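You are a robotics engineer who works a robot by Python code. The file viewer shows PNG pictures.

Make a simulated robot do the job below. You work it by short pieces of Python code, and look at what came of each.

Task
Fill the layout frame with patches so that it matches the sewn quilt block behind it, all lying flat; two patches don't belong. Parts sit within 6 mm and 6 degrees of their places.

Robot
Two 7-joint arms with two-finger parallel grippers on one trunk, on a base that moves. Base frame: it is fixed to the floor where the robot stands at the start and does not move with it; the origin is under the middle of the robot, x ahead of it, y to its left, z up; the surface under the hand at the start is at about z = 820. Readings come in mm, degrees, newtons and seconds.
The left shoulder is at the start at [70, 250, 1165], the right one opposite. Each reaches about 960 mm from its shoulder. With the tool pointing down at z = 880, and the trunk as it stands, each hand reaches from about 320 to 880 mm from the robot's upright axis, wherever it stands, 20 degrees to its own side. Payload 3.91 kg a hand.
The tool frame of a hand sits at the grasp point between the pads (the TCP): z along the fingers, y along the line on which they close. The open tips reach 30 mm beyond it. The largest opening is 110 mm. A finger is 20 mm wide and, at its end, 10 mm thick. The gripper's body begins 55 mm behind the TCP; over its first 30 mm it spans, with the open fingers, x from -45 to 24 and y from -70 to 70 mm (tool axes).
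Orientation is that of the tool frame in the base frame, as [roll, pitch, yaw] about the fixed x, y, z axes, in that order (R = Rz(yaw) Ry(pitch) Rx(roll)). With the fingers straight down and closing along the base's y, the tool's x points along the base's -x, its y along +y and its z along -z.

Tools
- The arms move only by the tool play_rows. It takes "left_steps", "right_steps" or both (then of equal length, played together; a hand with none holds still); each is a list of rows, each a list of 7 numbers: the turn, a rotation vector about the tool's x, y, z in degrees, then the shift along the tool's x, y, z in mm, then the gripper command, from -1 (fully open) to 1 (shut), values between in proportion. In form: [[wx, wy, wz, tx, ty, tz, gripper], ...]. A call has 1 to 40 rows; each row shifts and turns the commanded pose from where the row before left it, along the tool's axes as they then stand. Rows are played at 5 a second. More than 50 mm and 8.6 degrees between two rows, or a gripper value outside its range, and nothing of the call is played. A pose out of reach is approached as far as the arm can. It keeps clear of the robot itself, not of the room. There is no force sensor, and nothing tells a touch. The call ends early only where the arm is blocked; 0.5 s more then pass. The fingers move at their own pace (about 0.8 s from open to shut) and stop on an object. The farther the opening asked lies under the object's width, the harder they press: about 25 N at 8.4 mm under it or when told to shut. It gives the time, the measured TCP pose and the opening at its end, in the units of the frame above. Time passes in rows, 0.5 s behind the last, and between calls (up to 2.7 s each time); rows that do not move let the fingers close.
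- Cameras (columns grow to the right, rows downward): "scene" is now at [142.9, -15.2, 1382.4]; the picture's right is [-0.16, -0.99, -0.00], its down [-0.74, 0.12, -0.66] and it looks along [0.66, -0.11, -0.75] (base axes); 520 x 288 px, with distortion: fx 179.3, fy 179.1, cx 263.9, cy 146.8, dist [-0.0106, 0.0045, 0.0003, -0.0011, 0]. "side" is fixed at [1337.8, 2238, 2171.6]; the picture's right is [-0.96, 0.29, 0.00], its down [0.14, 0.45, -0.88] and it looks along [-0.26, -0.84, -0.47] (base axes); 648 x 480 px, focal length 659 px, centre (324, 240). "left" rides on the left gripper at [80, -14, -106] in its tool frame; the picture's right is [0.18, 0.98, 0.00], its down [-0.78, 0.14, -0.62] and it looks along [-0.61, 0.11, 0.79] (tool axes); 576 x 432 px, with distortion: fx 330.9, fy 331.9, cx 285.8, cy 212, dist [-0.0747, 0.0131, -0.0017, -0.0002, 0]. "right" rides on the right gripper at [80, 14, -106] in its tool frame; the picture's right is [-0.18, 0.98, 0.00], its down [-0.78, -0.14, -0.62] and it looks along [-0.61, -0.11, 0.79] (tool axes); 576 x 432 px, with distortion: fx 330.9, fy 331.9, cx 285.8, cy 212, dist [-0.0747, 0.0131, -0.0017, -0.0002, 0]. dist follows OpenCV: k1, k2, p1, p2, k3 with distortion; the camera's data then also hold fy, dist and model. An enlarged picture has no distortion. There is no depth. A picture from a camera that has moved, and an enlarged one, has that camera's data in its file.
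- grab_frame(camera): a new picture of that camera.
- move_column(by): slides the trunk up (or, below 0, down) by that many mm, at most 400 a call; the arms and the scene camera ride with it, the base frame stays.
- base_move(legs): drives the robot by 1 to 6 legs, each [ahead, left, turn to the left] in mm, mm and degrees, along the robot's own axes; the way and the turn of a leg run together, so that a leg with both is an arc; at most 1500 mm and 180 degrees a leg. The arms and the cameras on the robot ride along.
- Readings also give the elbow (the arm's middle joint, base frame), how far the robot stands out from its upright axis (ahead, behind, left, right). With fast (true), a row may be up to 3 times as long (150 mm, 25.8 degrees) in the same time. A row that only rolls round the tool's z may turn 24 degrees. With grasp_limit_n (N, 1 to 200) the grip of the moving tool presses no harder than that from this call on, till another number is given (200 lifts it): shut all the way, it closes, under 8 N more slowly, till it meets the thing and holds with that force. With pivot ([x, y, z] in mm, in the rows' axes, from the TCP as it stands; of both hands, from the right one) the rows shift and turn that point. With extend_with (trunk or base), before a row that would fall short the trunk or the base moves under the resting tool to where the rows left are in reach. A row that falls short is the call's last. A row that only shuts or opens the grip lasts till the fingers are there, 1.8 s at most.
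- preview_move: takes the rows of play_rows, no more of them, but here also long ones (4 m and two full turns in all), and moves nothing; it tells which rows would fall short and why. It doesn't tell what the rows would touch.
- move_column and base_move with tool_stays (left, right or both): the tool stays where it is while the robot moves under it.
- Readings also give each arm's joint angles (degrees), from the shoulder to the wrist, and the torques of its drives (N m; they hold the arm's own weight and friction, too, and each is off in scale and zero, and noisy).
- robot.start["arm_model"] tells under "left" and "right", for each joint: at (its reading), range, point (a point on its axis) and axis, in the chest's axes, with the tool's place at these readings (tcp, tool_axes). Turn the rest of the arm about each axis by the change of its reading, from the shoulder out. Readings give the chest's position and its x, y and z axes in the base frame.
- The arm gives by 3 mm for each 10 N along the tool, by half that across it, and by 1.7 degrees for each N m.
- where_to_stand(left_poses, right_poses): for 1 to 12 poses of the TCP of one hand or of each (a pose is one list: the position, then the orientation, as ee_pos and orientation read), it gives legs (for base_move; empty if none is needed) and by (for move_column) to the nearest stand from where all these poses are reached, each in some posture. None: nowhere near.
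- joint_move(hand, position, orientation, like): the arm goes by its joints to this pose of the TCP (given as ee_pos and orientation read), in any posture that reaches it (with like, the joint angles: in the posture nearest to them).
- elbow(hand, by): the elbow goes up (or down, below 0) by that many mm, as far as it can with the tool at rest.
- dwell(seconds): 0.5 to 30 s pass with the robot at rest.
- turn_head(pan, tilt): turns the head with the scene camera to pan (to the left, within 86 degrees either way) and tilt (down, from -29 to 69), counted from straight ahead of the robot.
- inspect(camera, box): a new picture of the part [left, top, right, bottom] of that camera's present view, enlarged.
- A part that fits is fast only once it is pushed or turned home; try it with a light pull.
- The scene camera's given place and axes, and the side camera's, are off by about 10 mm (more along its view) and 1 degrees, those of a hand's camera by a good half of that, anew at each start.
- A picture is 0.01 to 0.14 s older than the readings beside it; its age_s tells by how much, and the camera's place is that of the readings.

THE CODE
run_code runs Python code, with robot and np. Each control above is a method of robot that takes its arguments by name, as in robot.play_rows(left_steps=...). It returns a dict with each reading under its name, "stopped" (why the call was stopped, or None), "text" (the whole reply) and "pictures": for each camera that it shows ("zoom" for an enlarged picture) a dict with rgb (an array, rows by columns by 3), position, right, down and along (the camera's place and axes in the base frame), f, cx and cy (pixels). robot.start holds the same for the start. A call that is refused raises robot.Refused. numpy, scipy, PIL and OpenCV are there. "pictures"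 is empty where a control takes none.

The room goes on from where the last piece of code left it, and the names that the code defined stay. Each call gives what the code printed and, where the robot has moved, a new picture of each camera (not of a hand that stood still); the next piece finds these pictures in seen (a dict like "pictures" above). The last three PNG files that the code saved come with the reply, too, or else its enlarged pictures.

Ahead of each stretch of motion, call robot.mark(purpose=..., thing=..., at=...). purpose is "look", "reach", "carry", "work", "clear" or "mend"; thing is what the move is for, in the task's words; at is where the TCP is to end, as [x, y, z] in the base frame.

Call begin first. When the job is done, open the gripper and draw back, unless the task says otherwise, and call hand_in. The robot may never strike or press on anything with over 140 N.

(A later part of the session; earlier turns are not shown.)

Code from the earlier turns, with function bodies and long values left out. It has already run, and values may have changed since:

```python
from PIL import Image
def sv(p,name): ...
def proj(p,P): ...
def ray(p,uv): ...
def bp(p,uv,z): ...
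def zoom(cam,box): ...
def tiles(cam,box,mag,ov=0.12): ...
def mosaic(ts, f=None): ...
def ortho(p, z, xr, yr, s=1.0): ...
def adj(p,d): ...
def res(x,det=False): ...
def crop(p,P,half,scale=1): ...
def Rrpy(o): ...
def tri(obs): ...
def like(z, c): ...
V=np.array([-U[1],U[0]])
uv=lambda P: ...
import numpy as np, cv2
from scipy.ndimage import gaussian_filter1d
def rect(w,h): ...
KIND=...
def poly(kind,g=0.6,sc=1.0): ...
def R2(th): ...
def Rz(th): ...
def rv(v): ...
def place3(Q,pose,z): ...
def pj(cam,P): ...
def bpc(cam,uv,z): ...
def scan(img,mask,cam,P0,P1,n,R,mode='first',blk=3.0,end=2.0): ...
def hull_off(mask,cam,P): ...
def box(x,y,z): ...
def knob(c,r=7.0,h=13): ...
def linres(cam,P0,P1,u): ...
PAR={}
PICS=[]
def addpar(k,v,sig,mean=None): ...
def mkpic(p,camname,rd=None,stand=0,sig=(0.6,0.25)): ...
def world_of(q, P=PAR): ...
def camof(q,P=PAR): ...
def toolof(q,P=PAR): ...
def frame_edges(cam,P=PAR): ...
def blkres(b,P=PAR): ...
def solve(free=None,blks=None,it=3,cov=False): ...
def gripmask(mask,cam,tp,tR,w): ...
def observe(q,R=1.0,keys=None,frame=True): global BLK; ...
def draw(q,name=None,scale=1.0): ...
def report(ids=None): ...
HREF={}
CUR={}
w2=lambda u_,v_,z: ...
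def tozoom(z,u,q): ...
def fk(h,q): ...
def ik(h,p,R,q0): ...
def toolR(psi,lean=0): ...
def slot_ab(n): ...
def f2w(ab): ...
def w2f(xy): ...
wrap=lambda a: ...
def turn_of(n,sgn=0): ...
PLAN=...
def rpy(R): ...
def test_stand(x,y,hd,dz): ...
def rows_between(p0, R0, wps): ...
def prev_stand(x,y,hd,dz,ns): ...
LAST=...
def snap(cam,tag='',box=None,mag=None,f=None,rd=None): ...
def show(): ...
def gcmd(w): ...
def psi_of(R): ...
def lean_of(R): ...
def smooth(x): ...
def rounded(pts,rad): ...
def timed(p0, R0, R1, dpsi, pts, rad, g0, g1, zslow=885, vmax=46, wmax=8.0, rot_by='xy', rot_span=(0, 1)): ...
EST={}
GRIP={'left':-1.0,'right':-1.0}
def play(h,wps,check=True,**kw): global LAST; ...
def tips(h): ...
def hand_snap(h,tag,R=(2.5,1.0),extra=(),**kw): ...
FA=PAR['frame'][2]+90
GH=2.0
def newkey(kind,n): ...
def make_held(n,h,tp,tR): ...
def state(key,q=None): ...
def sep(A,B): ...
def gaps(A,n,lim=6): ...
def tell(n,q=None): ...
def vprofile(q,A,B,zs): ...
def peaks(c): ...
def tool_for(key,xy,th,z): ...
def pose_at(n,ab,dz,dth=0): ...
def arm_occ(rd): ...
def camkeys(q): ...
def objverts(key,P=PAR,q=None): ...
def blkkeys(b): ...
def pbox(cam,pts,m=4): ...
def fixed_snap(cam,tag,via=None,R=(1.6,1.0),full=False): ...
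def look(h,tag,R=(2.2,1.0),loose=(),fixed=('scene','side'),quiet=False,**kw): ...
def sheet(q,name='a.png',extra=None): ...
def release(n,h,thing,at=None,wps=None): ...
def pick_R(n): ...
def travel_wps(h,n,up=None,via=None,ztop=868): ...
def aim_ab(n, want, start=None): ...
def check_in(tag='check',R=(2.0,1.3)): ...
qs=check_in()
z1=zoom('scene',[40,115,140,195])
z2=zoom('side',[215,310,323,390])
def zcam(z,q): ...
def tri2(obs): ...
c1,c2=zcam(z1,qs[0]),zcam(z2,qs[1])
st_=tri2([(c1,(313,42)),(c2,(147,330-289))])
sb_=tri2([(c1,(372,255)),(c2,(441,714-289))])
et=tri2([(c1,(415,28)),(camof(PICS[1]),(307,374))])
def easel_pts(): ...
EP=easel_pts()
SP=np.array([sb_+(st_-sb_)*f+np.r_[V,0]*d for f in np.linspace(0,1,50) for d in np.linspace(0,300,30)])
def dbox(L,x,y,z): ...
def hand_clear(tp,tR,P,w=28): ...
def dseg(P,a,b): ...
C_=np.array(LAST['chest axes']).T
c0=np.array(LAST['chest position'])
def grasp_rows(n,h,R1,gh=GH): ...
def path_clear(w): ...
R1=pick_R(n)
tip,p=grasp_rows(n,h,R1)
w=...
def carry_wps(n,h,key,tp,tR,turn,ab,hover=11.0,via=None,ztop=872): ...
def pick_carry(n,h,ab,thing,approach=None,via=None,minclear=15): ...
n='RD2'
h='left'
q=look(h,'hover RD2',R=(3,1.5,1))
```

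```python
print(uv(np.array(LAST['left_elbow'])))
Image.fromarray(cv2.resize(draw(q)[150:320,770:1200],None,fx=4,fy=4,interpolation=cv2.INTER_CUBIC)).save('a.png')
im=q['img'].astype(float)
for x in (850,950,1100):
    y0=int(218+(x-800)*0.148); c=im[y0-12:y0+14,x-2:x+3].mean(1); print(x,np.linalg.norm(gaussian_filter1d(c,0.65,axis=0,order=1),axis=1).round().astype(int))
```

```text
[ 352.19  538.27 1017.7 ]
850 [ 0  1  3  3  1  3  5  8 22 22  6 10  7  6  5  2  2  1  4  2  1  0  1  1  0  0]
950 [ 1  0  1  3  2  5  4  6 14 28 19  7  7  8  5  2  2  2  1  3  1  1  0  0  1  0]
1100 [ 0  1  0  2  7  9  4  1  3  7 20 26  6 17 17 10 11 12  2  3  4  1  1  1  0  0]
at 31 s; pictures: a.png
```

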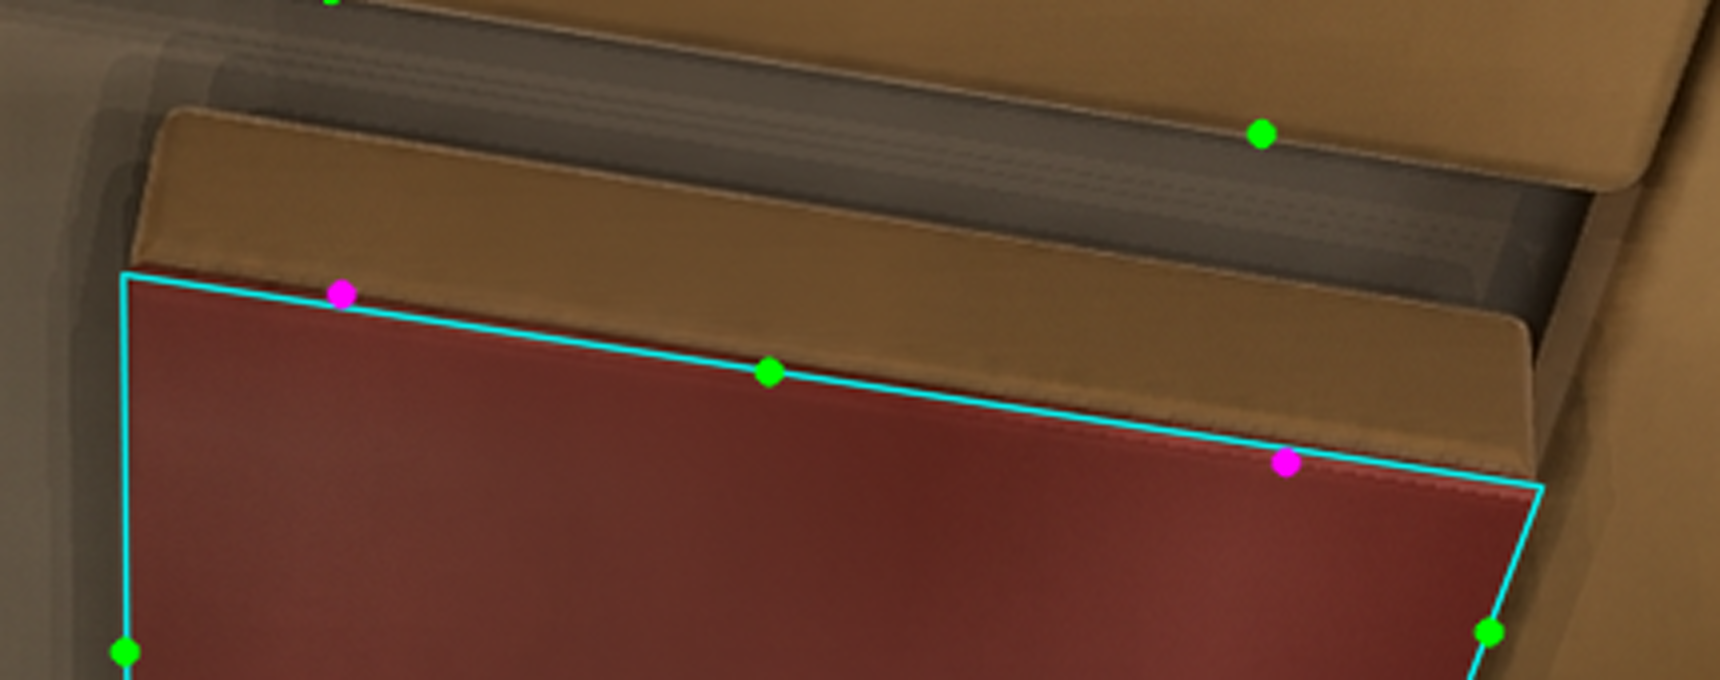

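```python
def lower(n,h,ab0,ab1=None,zend=0.2):
    q=[x for x in PICS if x['cam']==h][-1]; c,th,z,A=state(CUR[n],q); z0=z.mean()
    w=[(*pose_at(n,ab0,dz),1.0) for dz in (max(z0-2,8.0),4.0,1.0)]
    if ab1 is None: w+=[(*pose_at(n,ab0,zend),1.0)]
    else: w+=[(*pose_at(n,ab0+(ab1-ab0)*f,zend),1.0) for f in (0.25,0.8,1.0)]
    play(h,w)
n='RD2';h='left'
lower(n,h,aim_ab(n,{'L':1.8,'N':1.8}),aim_ab(n,{'L':0.1,'N':0.1}))
q=look(h,'down RD2'); tell(n,q); sheet(q)
```

```text
aim RD2 off [0.86 1.02] {'L': 1.8, 'N': 1.8}
   aim RD2 off [-0.84 -0.68] {'L': 0.1, 'N': 0.1}
  left 6 rows t 32.1 aim [498.58  39.08 864.42] read [500.7, 37.0, 864.3] w 11.1 q [31.3, 33.7, -91.1, 131.2, 5.6, -91.9, 80.3] stopped None
  pic 18 down RD2 seen-aim [ 0.56 -0.29  0.17] [-0.13  0.13 -0.03] sd [0.05 0.05 0.04 0.03 0.02 0.02]
18 left down RD2 96 mad px 0.59 out 1 pn [-0.55 -1.66  1.45 -0.02 -0.07  0.16]
19 scene down RD2 183 mad px 0.25 out 0 pn [-0.42  0.14  0.15 -0.01 -0.01 -0.01]
20 side down RD2 202 mad px 0.24 out 0 pn [-0.  0. -0.  0. -0. -0.]
   RD2 off [-0.64 -0.05] th -0.03 z [ 0.3   0.55  0.2  -0.04] gaps {'L': 0.28, 'N': 0.72} held [-0.12  0.01 -0.02 -0.03 -0.57 -0.23]
at 32 s; pictures: scene, left, side, a.png
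```

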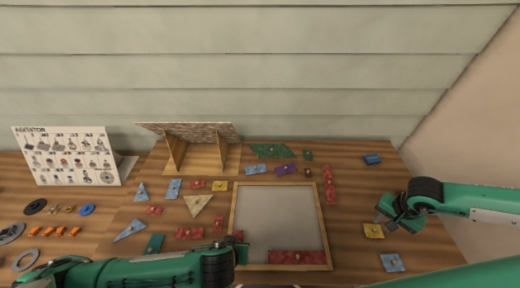

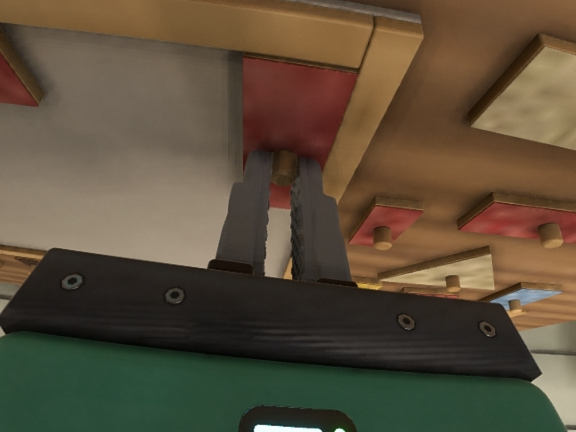

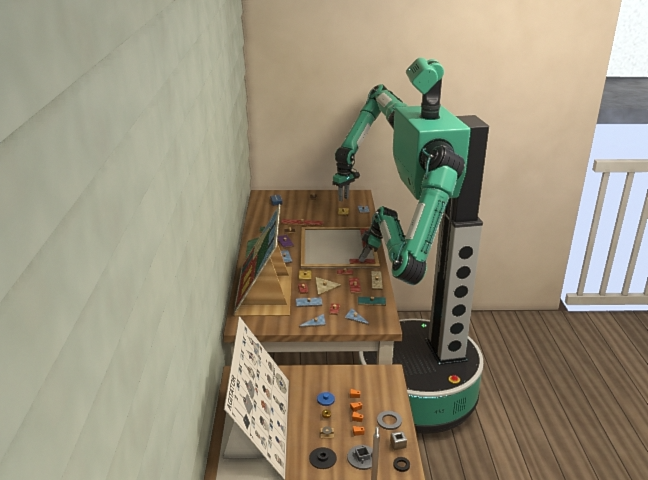

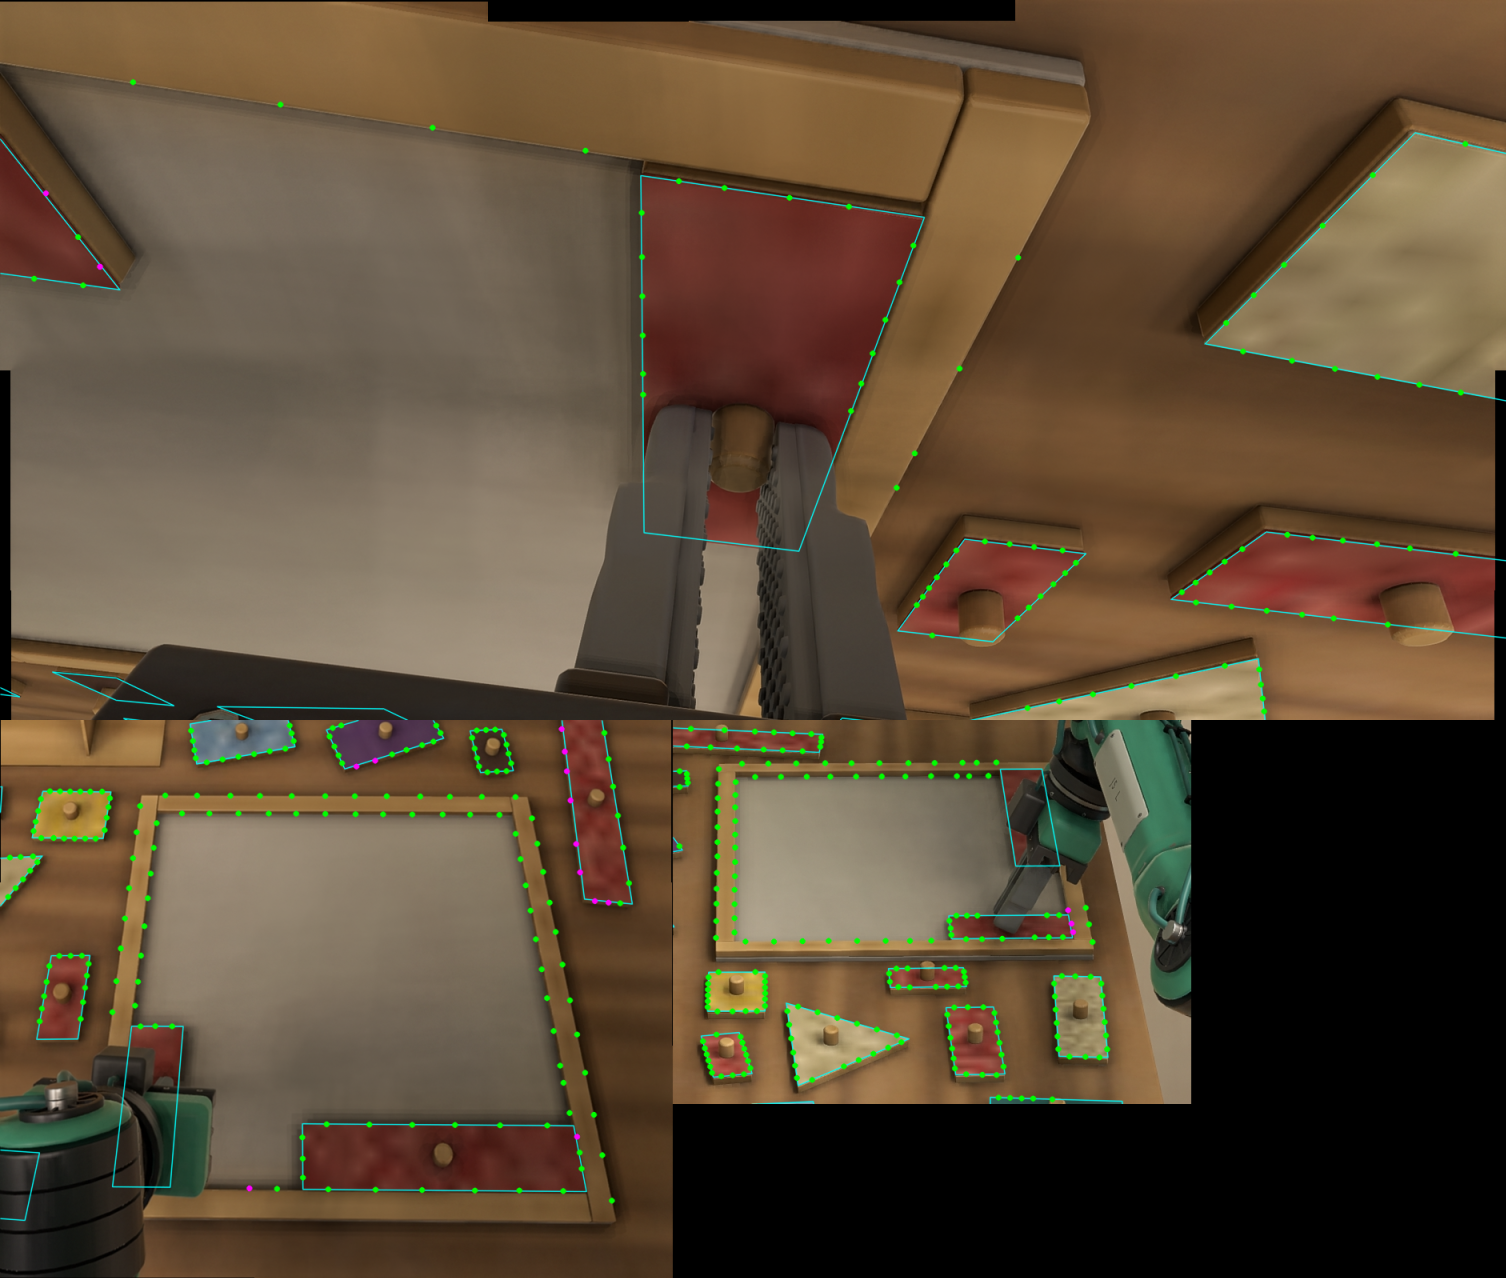

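```python
release('RD2','left','red patch')
n='TEAL';h='left'
pick_carry(n,h,aim_ab(n,{'RD2':2.0,'N':2.2}),'teal patch',approach=travel_wps(h,n))
q=look(h,'hover '+n,R=(3,1.5,1)); tell(n,q); tell('RD2'); sheet(q); print(uv(np.array(LAST['left_elbow'])))
```

```text
left 1 rows t 32.7 aim [499.14  38.79 864.59] read [500.5, 38.2, 864.1] w 27.8 q [31.3, 33.7, -91.1, 131.1, 5.7, -91.8, 80.3] stopped None
   aim TEAL off [0.58 1.42] {'N': 2.2, 'RD2': 2.0}
  left 15 rows t 36.1 aim [568.95 318.53 858.24] read [568.1, 317.5, 858.5] w 11.0 q [39.5, 73.3, -81.9, 124.6, 53.1, -66.4, 44.9] stopped None
  left 14 rows t 39.4 aim [495.98  -7.63 874.24] read [496.7, -7.8, 873.9] w 11.0 q [40.9, 23.4, -86.6, 121.5, 42.6, -98.1, 83.9] stopped None
  pic 21 hover TEAL seen-aim [ 0.64  0.38 -0.26] [ 0.06 -0.02  0.23] sd [0.04 0.07 0.07 0.04 0.03 0.02]
21 left hover TEAL 93 mad px 0.28 out 2 pn [-0.28 -1.15  0.23 -0.1  -0.05  0.09]
22 scene hover TEAL 162 mad px 0.21 out 0 pn [-0.32  0.04  0.06 -0.01 -0.01 -0.01]
23 side hover TEAL 187 mad px 0.25 out 0 pn [-0.  0. -0.  0.  0. -0.]
   TEAL off [-0.11  2.63] th 0.25 z [9.54 9.55 8.81 8.8 ] gaps {'N': 3.31, 'RD2': 0.8} held [-0.12  0.7   0.02 -1.57 -0.42 -0.07]
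   RD2 off [-0.41  0.13] th -0.10 z [0. 0. 0. 0.] gaps {'L': 0.44, 'N': 0.88} held 
[ 425.36  490.17 1028.6 ]
at 39 s; pictures: scene, left, side, a.png
```

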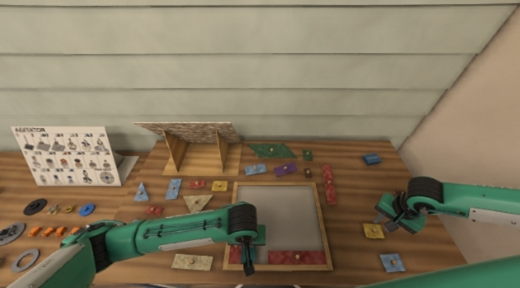

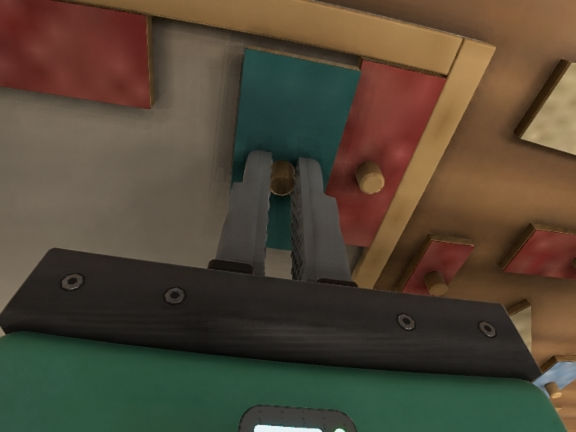

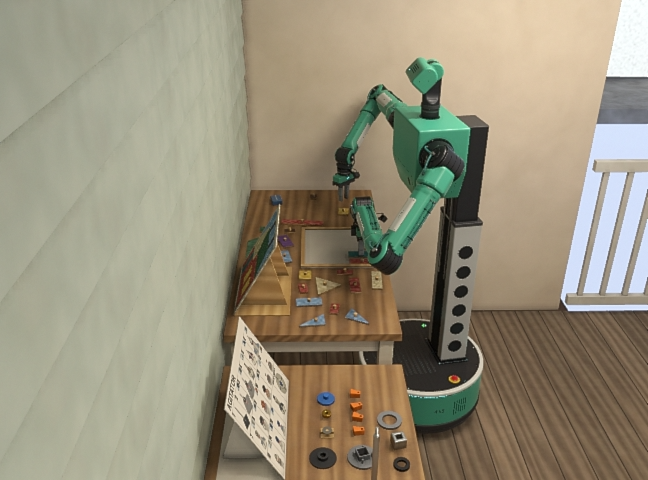

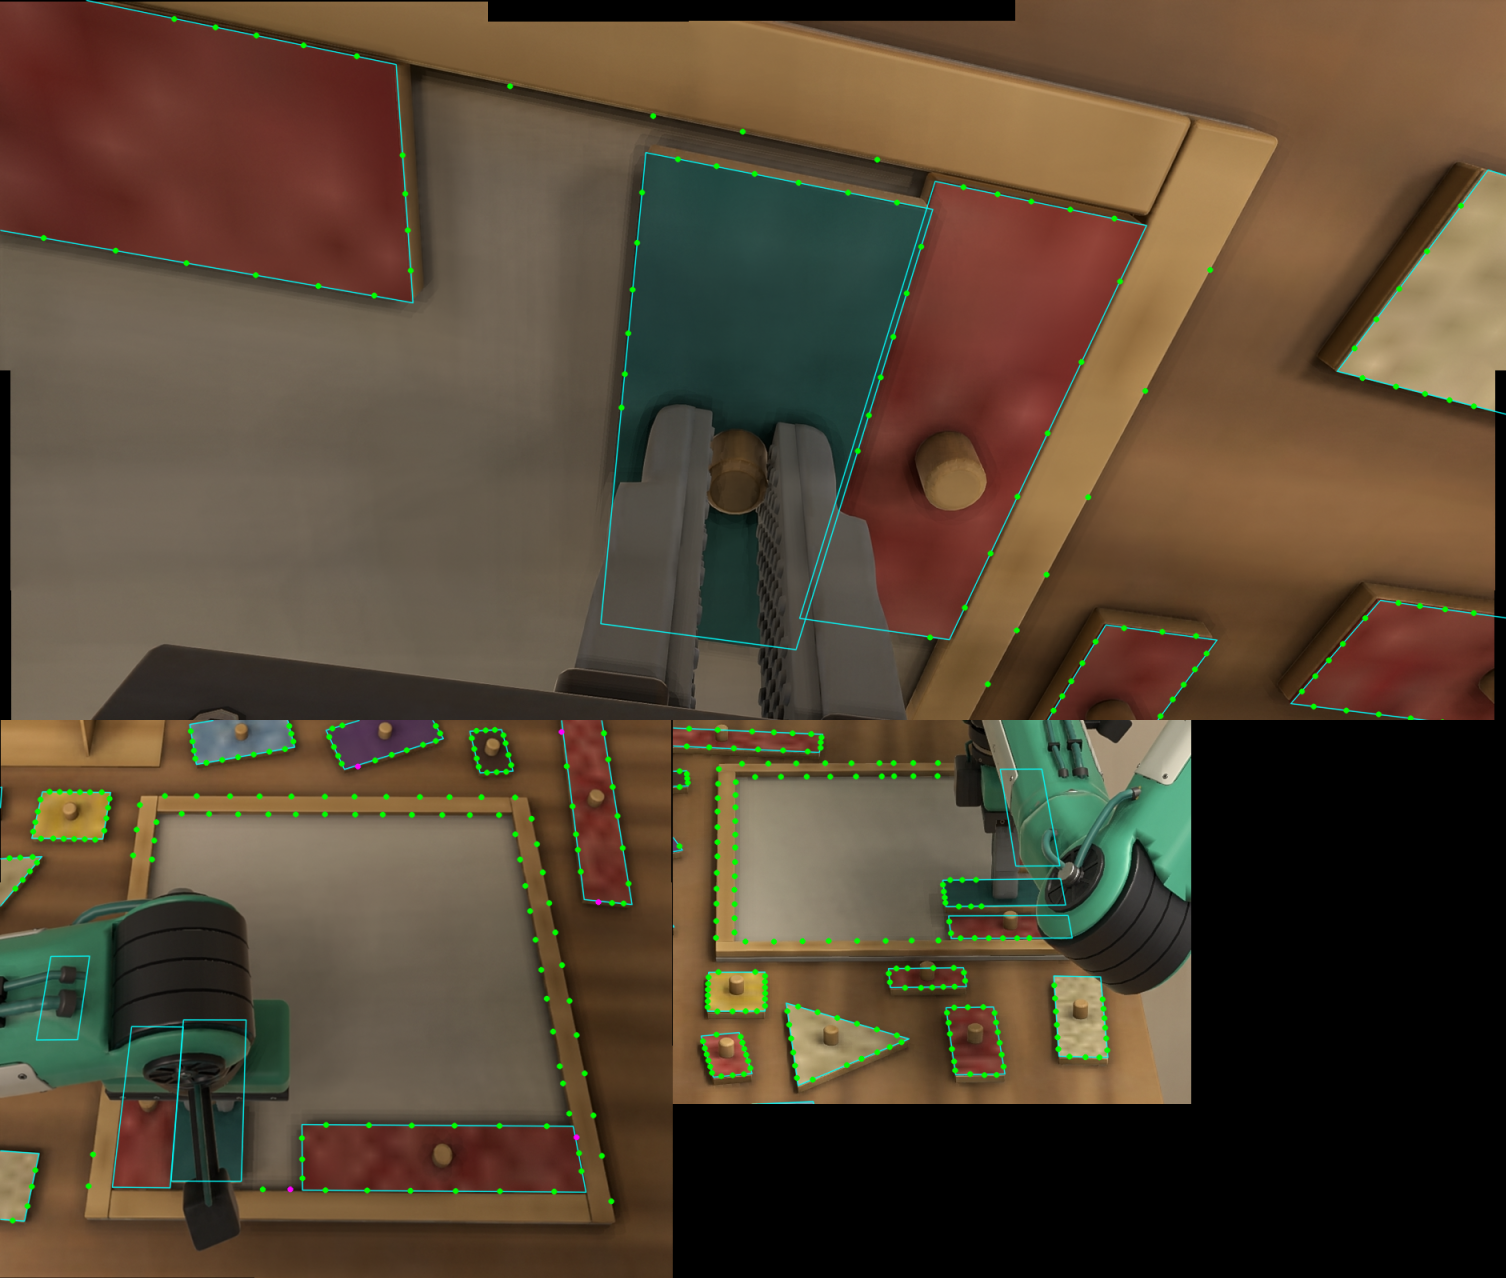

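```python
def seated(n,h,tag=None):
    q=look(h,'down '+n,quiet=True); tell(n,q); c,th,z,A=state(CUR[n],q)
    ok=z.mean()<1.3 and z.max()<2.0 and abs(th)<1.0
    if not ok: sheet(q)
    assert ok,'not seated'
    return q
def hover(n,h):
    q=look(h,'hover '+n,R=(3,1.5,1)); tell(n,q); sheet(q); return q
n='TEAL';h='left'
lower(n,h,aim_ab(n,{'RD2':1.6,'N':1.8}),aim_ab(n,{'RD2':-0.3,'N':-0.1}))
q=seated(n,h); release(n,h,'teal patch')
n='RD1'
pick_carry(n,h,aim_ab(n,{'TEAL':'RL2','N':2.2}),'red patch',approach=travel_wps(h,n))
q=hover(n,h); [tell(m) for m in ('RD2','TEAL','RL2')]
```

```text
aim TEAL off [0.47 1.02] {'N': 1.8, 'RD2': 1.6}
   aim TEAL off [-1.43 -0.88] {'N': -0.1, 'RD2': -0.3}
  left 6 rows t 40.6 aim [493.34  -4.97 865.01] read [493.0, -5.9, 866.1] w 11.0 q [40.2, 23.6, -87.5, 121.2, 41.1, -97.2, 83.4] stopped None
  pic 24 down TEAL seen-aim [-0.08 -0.61  0.6 ] [ 0.01 -0.05 -0.25] sd [0.03 0.05 0.06 0.04 0.03 0.02]
   TEAL off [-0.78 -0.67] th -0.29 z [0.79 0.59 0.92 1.12] gaps {'N': -0.01, 'RD2': 0.3} held [-0.07  0.8  -0.02 -1.51 -0.28  0.14]
  left 1 rows t 41.2 aim [493.26  -5.59 865.6 ] read [493.0, -5.6, 866.5] w 28.1 q [40.2, 23.7, -87.5, 121.3, 41.2, -97.3, 83.5] stopped None
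   aim RD1 off [-0.06  1.42] {'N': 2.2, 'TEAL': 1.27, 'RL2': 1.27}
  left 14 rows t 44.4 aim [593.51 195.19 858.24] read [593.9, 194.7, 859.0] w 11.0 q [32.8, 52.8, -69.1, 122.0, 48.3, -84.7, 101.5] stopped None
  left 40 rows t 52.7 aim [484.44 -49.44 874.24] read [485.1, -50.0, 875.0] w 11.0 q [72.6, 9.6, -117.4, 117.7, 59.5, -73.1, -117.3] stopped None
  pic 27 hover RD1 seen-aim [ 0.97  0.51 -0.94] [0.18 0.34 0.05] sd [0.07 0.09 0.1  0.07 0.06 0.04]
27 left hover RD1 80 mad px 0.59 out 5 pn [ 0.27 -1.03 -0.55 -0.05  0.    0.04]
28 scene hover RD1 150 mad px 0.30 out 0 pn [-0.65 -0.25 -0.3  -0.01 -0.03  0.04]
29 side hover RD1 216 mad px 0.28 out 0 pn [ 0. -0. -0. -0. -0.  0.]
   RD1 off [-0.95  1.97] th -0.19 z [10.61 10.49 10.43 10.55] gaps {'N': 2.68, 'TEAL': 0.96, 'RL2': 2.23} held [-0.1  -0.05 -0.25  0.46  0.34  0.09]
   RD2 off [-0.58  0.11] th -0.04 z [0. 0. 0. 0.] gaps {'L': 0.32, 'N': 0.88, 'TEAL': -0.25} held 
   TEAL off [-1.31 -0.73] th -0.42 z [0. 0. 0. 0.] gaps {'N': -0.12, 'RD2': -0.25} held 
   RL2 off [ 0.45 -0.55] th 0.06 z [0. 0. 0. 0.] gaps {'R': 0.48, 'N': 0.14} held
at 53 s; pictures: scene, left, side, a.png
```

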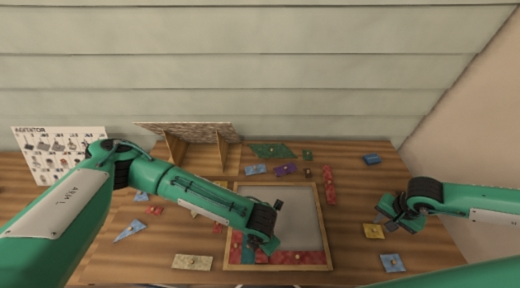

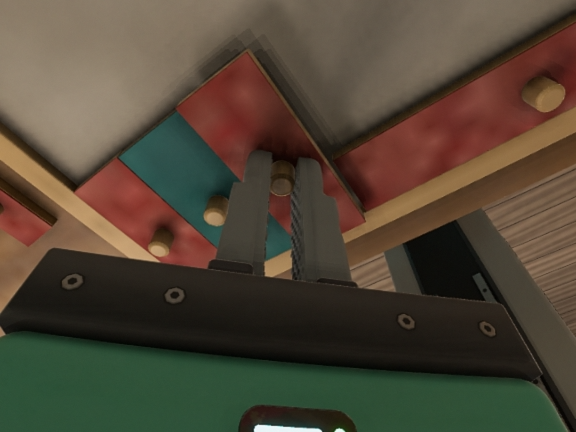

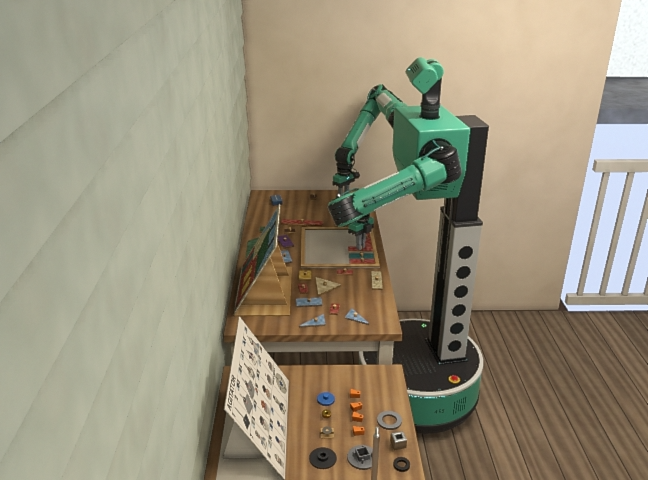

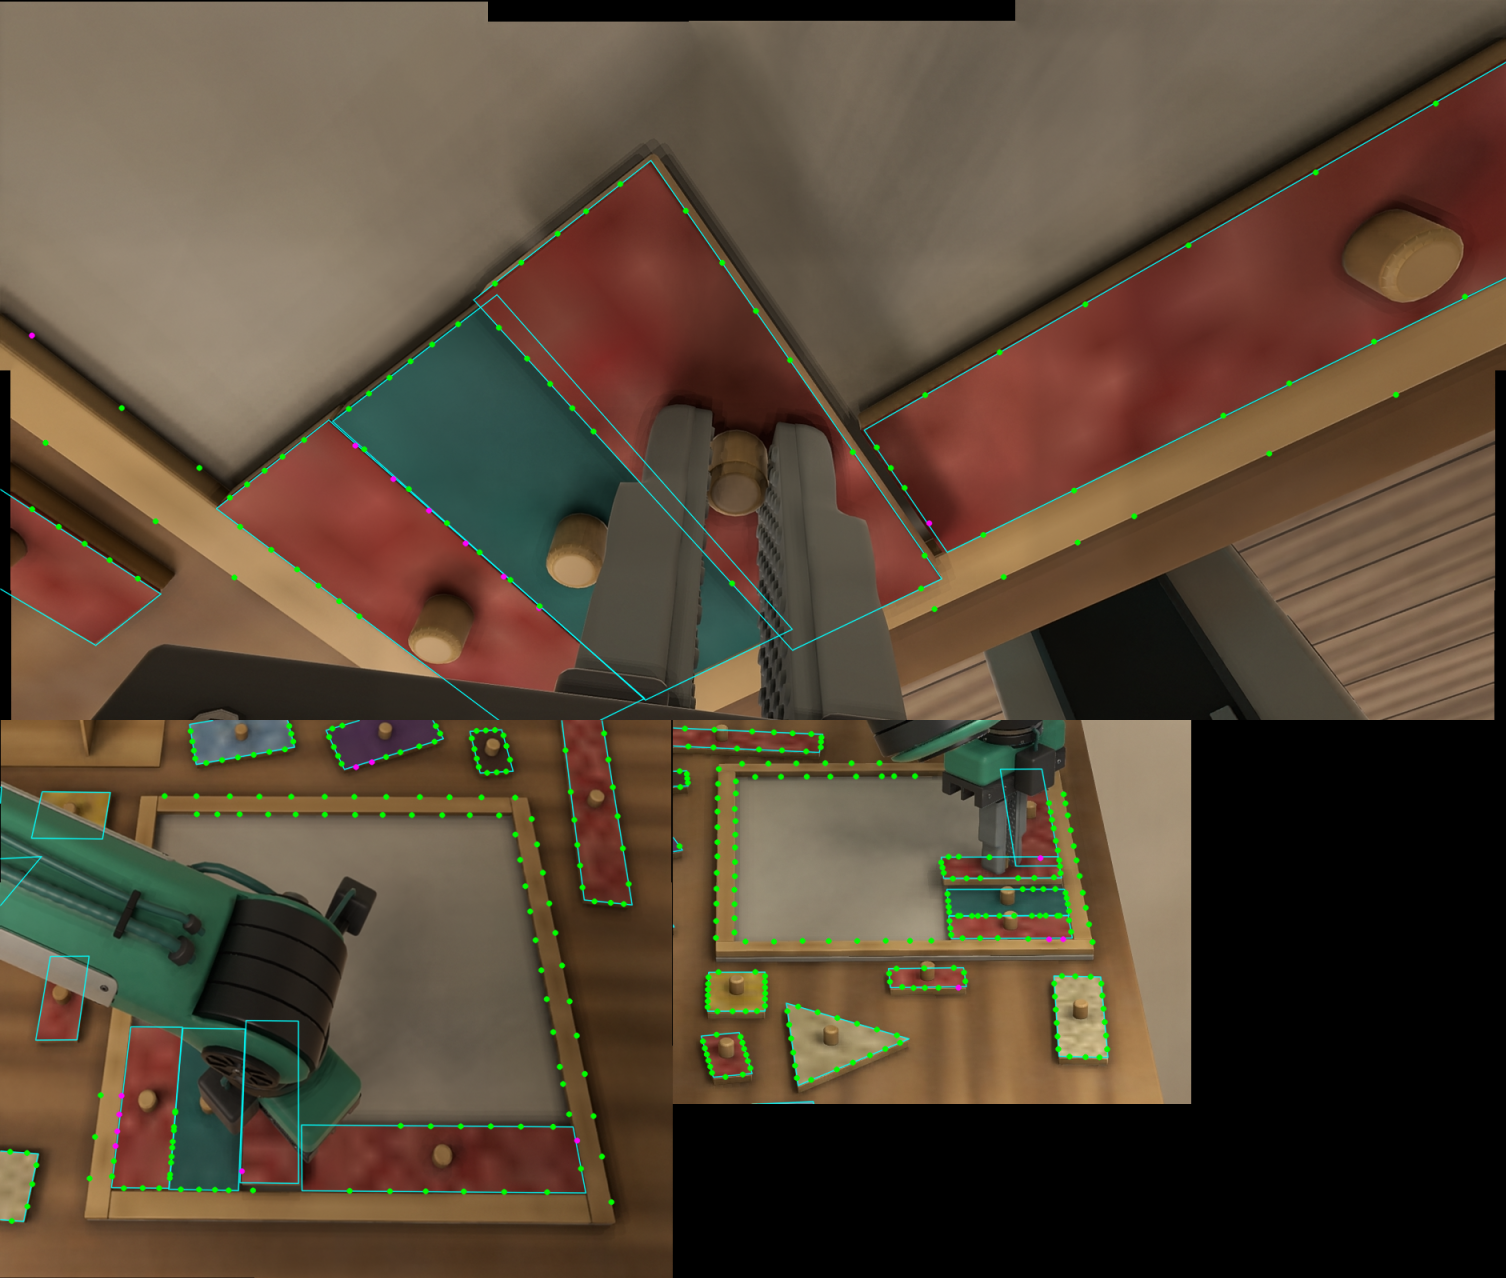

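```python
def make_held(n,h,tp,tR):
    k=PAR[CUR[n]]; z=PAR['dims'][2]+(PAR['dims'][3] if CUR[n][0]=='in' else 0); key=newkey('held',n)
    th=PAR['frame'][2]-turn_of(n,PLAN[n][1])
    HREF[key]=(tR.T@(np.r_[k[:2],z]-tp),tR.T@Rz(th)); addpar(key,np.zeros(6),[1.5,1.5,1.5,1.2,1.0,1.0]); return key
_timed=timed
def timed(p0,R0,R1,dpsi,*a,**k):
    assert abs(wrap(psi_of(R1)-psi_of(R0)-dpsi))<15,'turn mismatch'
    return _timed(p0,R0,R1,dpsi,*a,**k)
n='RD1';h='left'
lower(n,h,aim_ab(n,{'TEAL':'RL2','N':1.8}),aim_ab(n,{'TEAL':-0.2,'N':-0.1}))
q=seated(n,h); sheet(q); [tell(m) for m in ('RD2','TEAL','RL2')]
```

```text
aim RD1 off [-0.25  1.02] {'N': 1.8, 'TEAL': 1.49, 'RL2': 1.49}
   aim RD1 off [-1.94 -0.88] {'N': -0.1, 'TEAL': -0.2, 'RL2': 3.18}
  left 6 rows t 54.2 aim [482.94 -47.12 862.98] read [482.0, -47.9, 863.7] w 11.0 q [71.6, 9.6, -118.4, 117.1, 58.1, -72.5, -117.1] stopped None
  pic 30 down RD1 seen-aim [ 0.12 -0.91  0.13] [ 0.17 -0.15 -0.08] sd [0.05 0.07 0.07 0.07 0.05 0.03]
   RD1 off [-1.27 -0.5 ] th -0.08 z [0.34 0.2  0.11 0.26] gaps {'N': 0.25, 'TEAL': 0.43, 'RL2': 2.51} held [-0.16 -0.08 -0.24  0.36  0.19  0.1 ]
   RD2 off [-0.7  0.1] th -0.12 z [0. 0. 0. 0.] gaps {'L': 0.14, 'N': 0.84, 'TEAL': -0.0} held 
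   TEAL off [-1.23 -0.71] th -0.45 z [0. 0. 0. 0.] gaps {'N': -0.11, 'RD2': -0.0} held 
   RL2 off [ 0.43 -0.55] th 0.07 z [0. 0. 0. 0.] gaps {'R': 0.49, 'N': 0.13} held
at 54 s; pictures: scene, left, side, a.png
```

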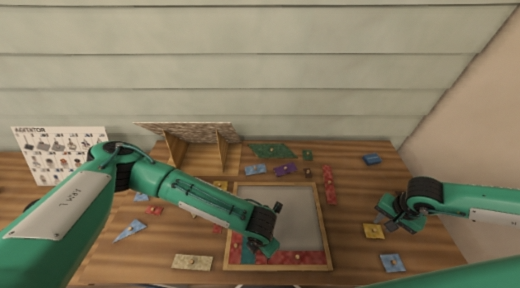

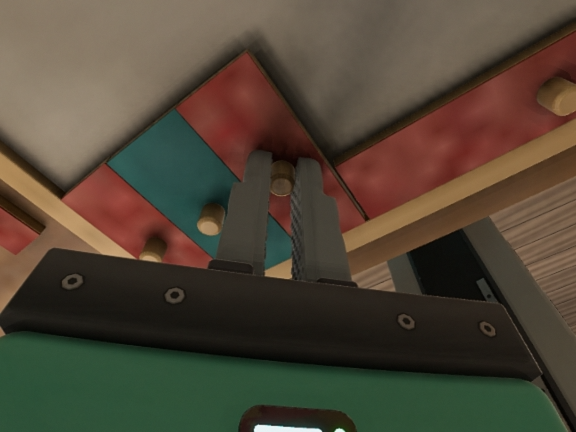

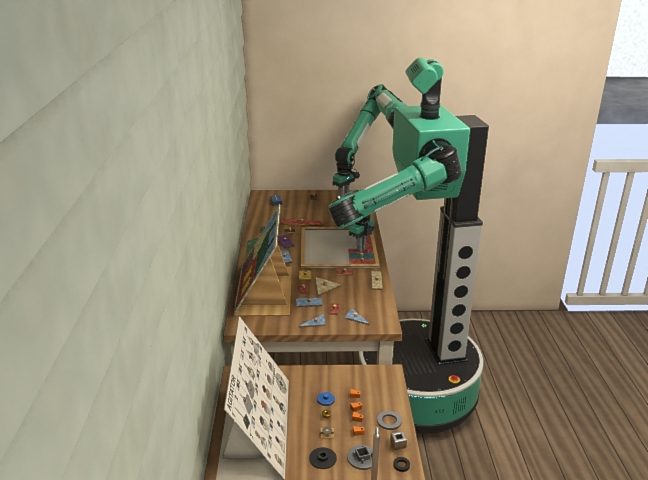

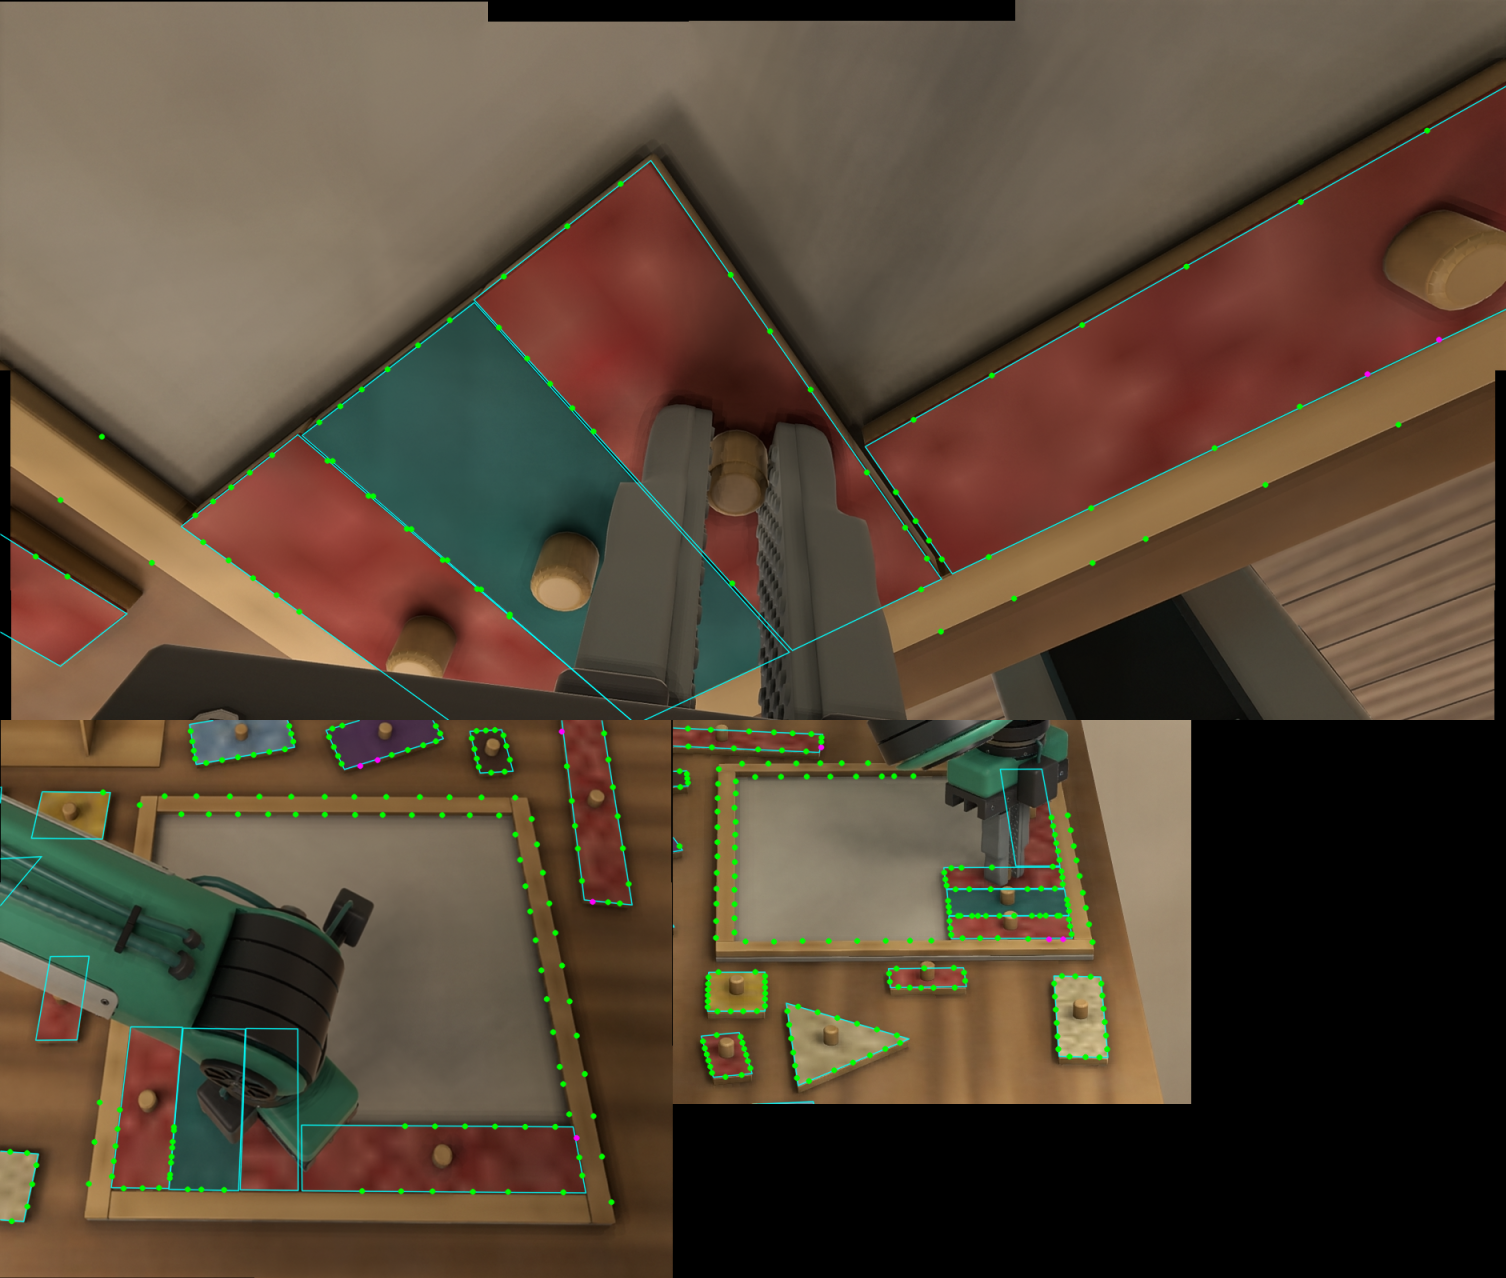

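```python
def renew(ms,sig=(0.4,0.4,0.3)):
    for m in ms:
        v=PAR[CUR[m]].copy(); k=newkey('in',m); addpar(k,v,sig); CUR[m]=k
def seated(n,h):
    p,R=EST[h]; A=poly(KIND[n],*PAR['dims'][:2])+slot_ab(n)
    renew([m for m in gaps(A,n,4) if m in CUR])
    q=look(h,'down '+n,quiet=True); tell(n,q); c,th,z,A=state(CUR[n],q)
    ok=z.mean()<1.3 and z.max()<2.0 and abs(th)<1.0
    if not ok: sheet(q)
    assert ok,'not seated'
    return q
release('RD1','left','red patch')
n='BE';h='left'; PLAN[n]=(-150,0)
pick_carry(n,h,aim_ab(n,{'L':2.2,'RD2+TEAL+RD1':2.0}),'beige strip',approach=travel_wps(h,n))
q=hover(n,h)
```

```text
left 1 rows t 55.5 aim [483.06 -48.03 863.11] read [482.1, -47.4, 863.4] w 27.8 q [71.6, 9.6, -118.4, 117.1, 58.1, -72.5, -117.2] stopped None
   aim BE off [1.26 1.33] {'L': 2.2, 'RD1': 2.61, 'RD2': 2.0, 'TEAL': 2.66}
  left 17 rows t 59.2 aim [498.   182.95 858.24] read [497.6, 183.9, 857.5] w 11.3 q [63.2, 52.5, -116.3, 133.2, 42.6, -70.2, -69.1] stopped None
  left 11 rows t 61.7 aim [565.14 -27.4  874.24] read [563.4, -27.4, 875.0] w 11.3 q [65.5, 20.3, -104.8, 113.1, 58.8, -78.8, -60.8] stopped None
  pic 33 hover BE seen-aim [-0.67  1.03  0.11] [-0.43 -0.03 -0.17] sd [0.1  0.07 0.1  0.04 0.11 0.04]
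33 left hover BE 55 mad px 0.44 out 1 pn [ 1.47 -1.44  1.09 -0.05  0.09  0.11]
34 scene hover BE 180 mad px 0.28 out 0 pn [-0.66 -0.12 -0.19 -0.02 -0.03  0.04]
35 side hover BE 197 mad px 0.30 out 0 pn [-0. -0. -0.  0. -0.  0.]
   BE off [ 0.87 -0.08] th -1.24 z [10.98 11.17 11.59 11.41] gaps {'L': 1.41, 'RD1': 0.04, 'RD2': 1.24, 'TEAL': 1.14} held [ 0.21 -0.57 -1.06  0.18  0.47  0.32]
at 62 s; pictures: scene, left, side, a.png
```

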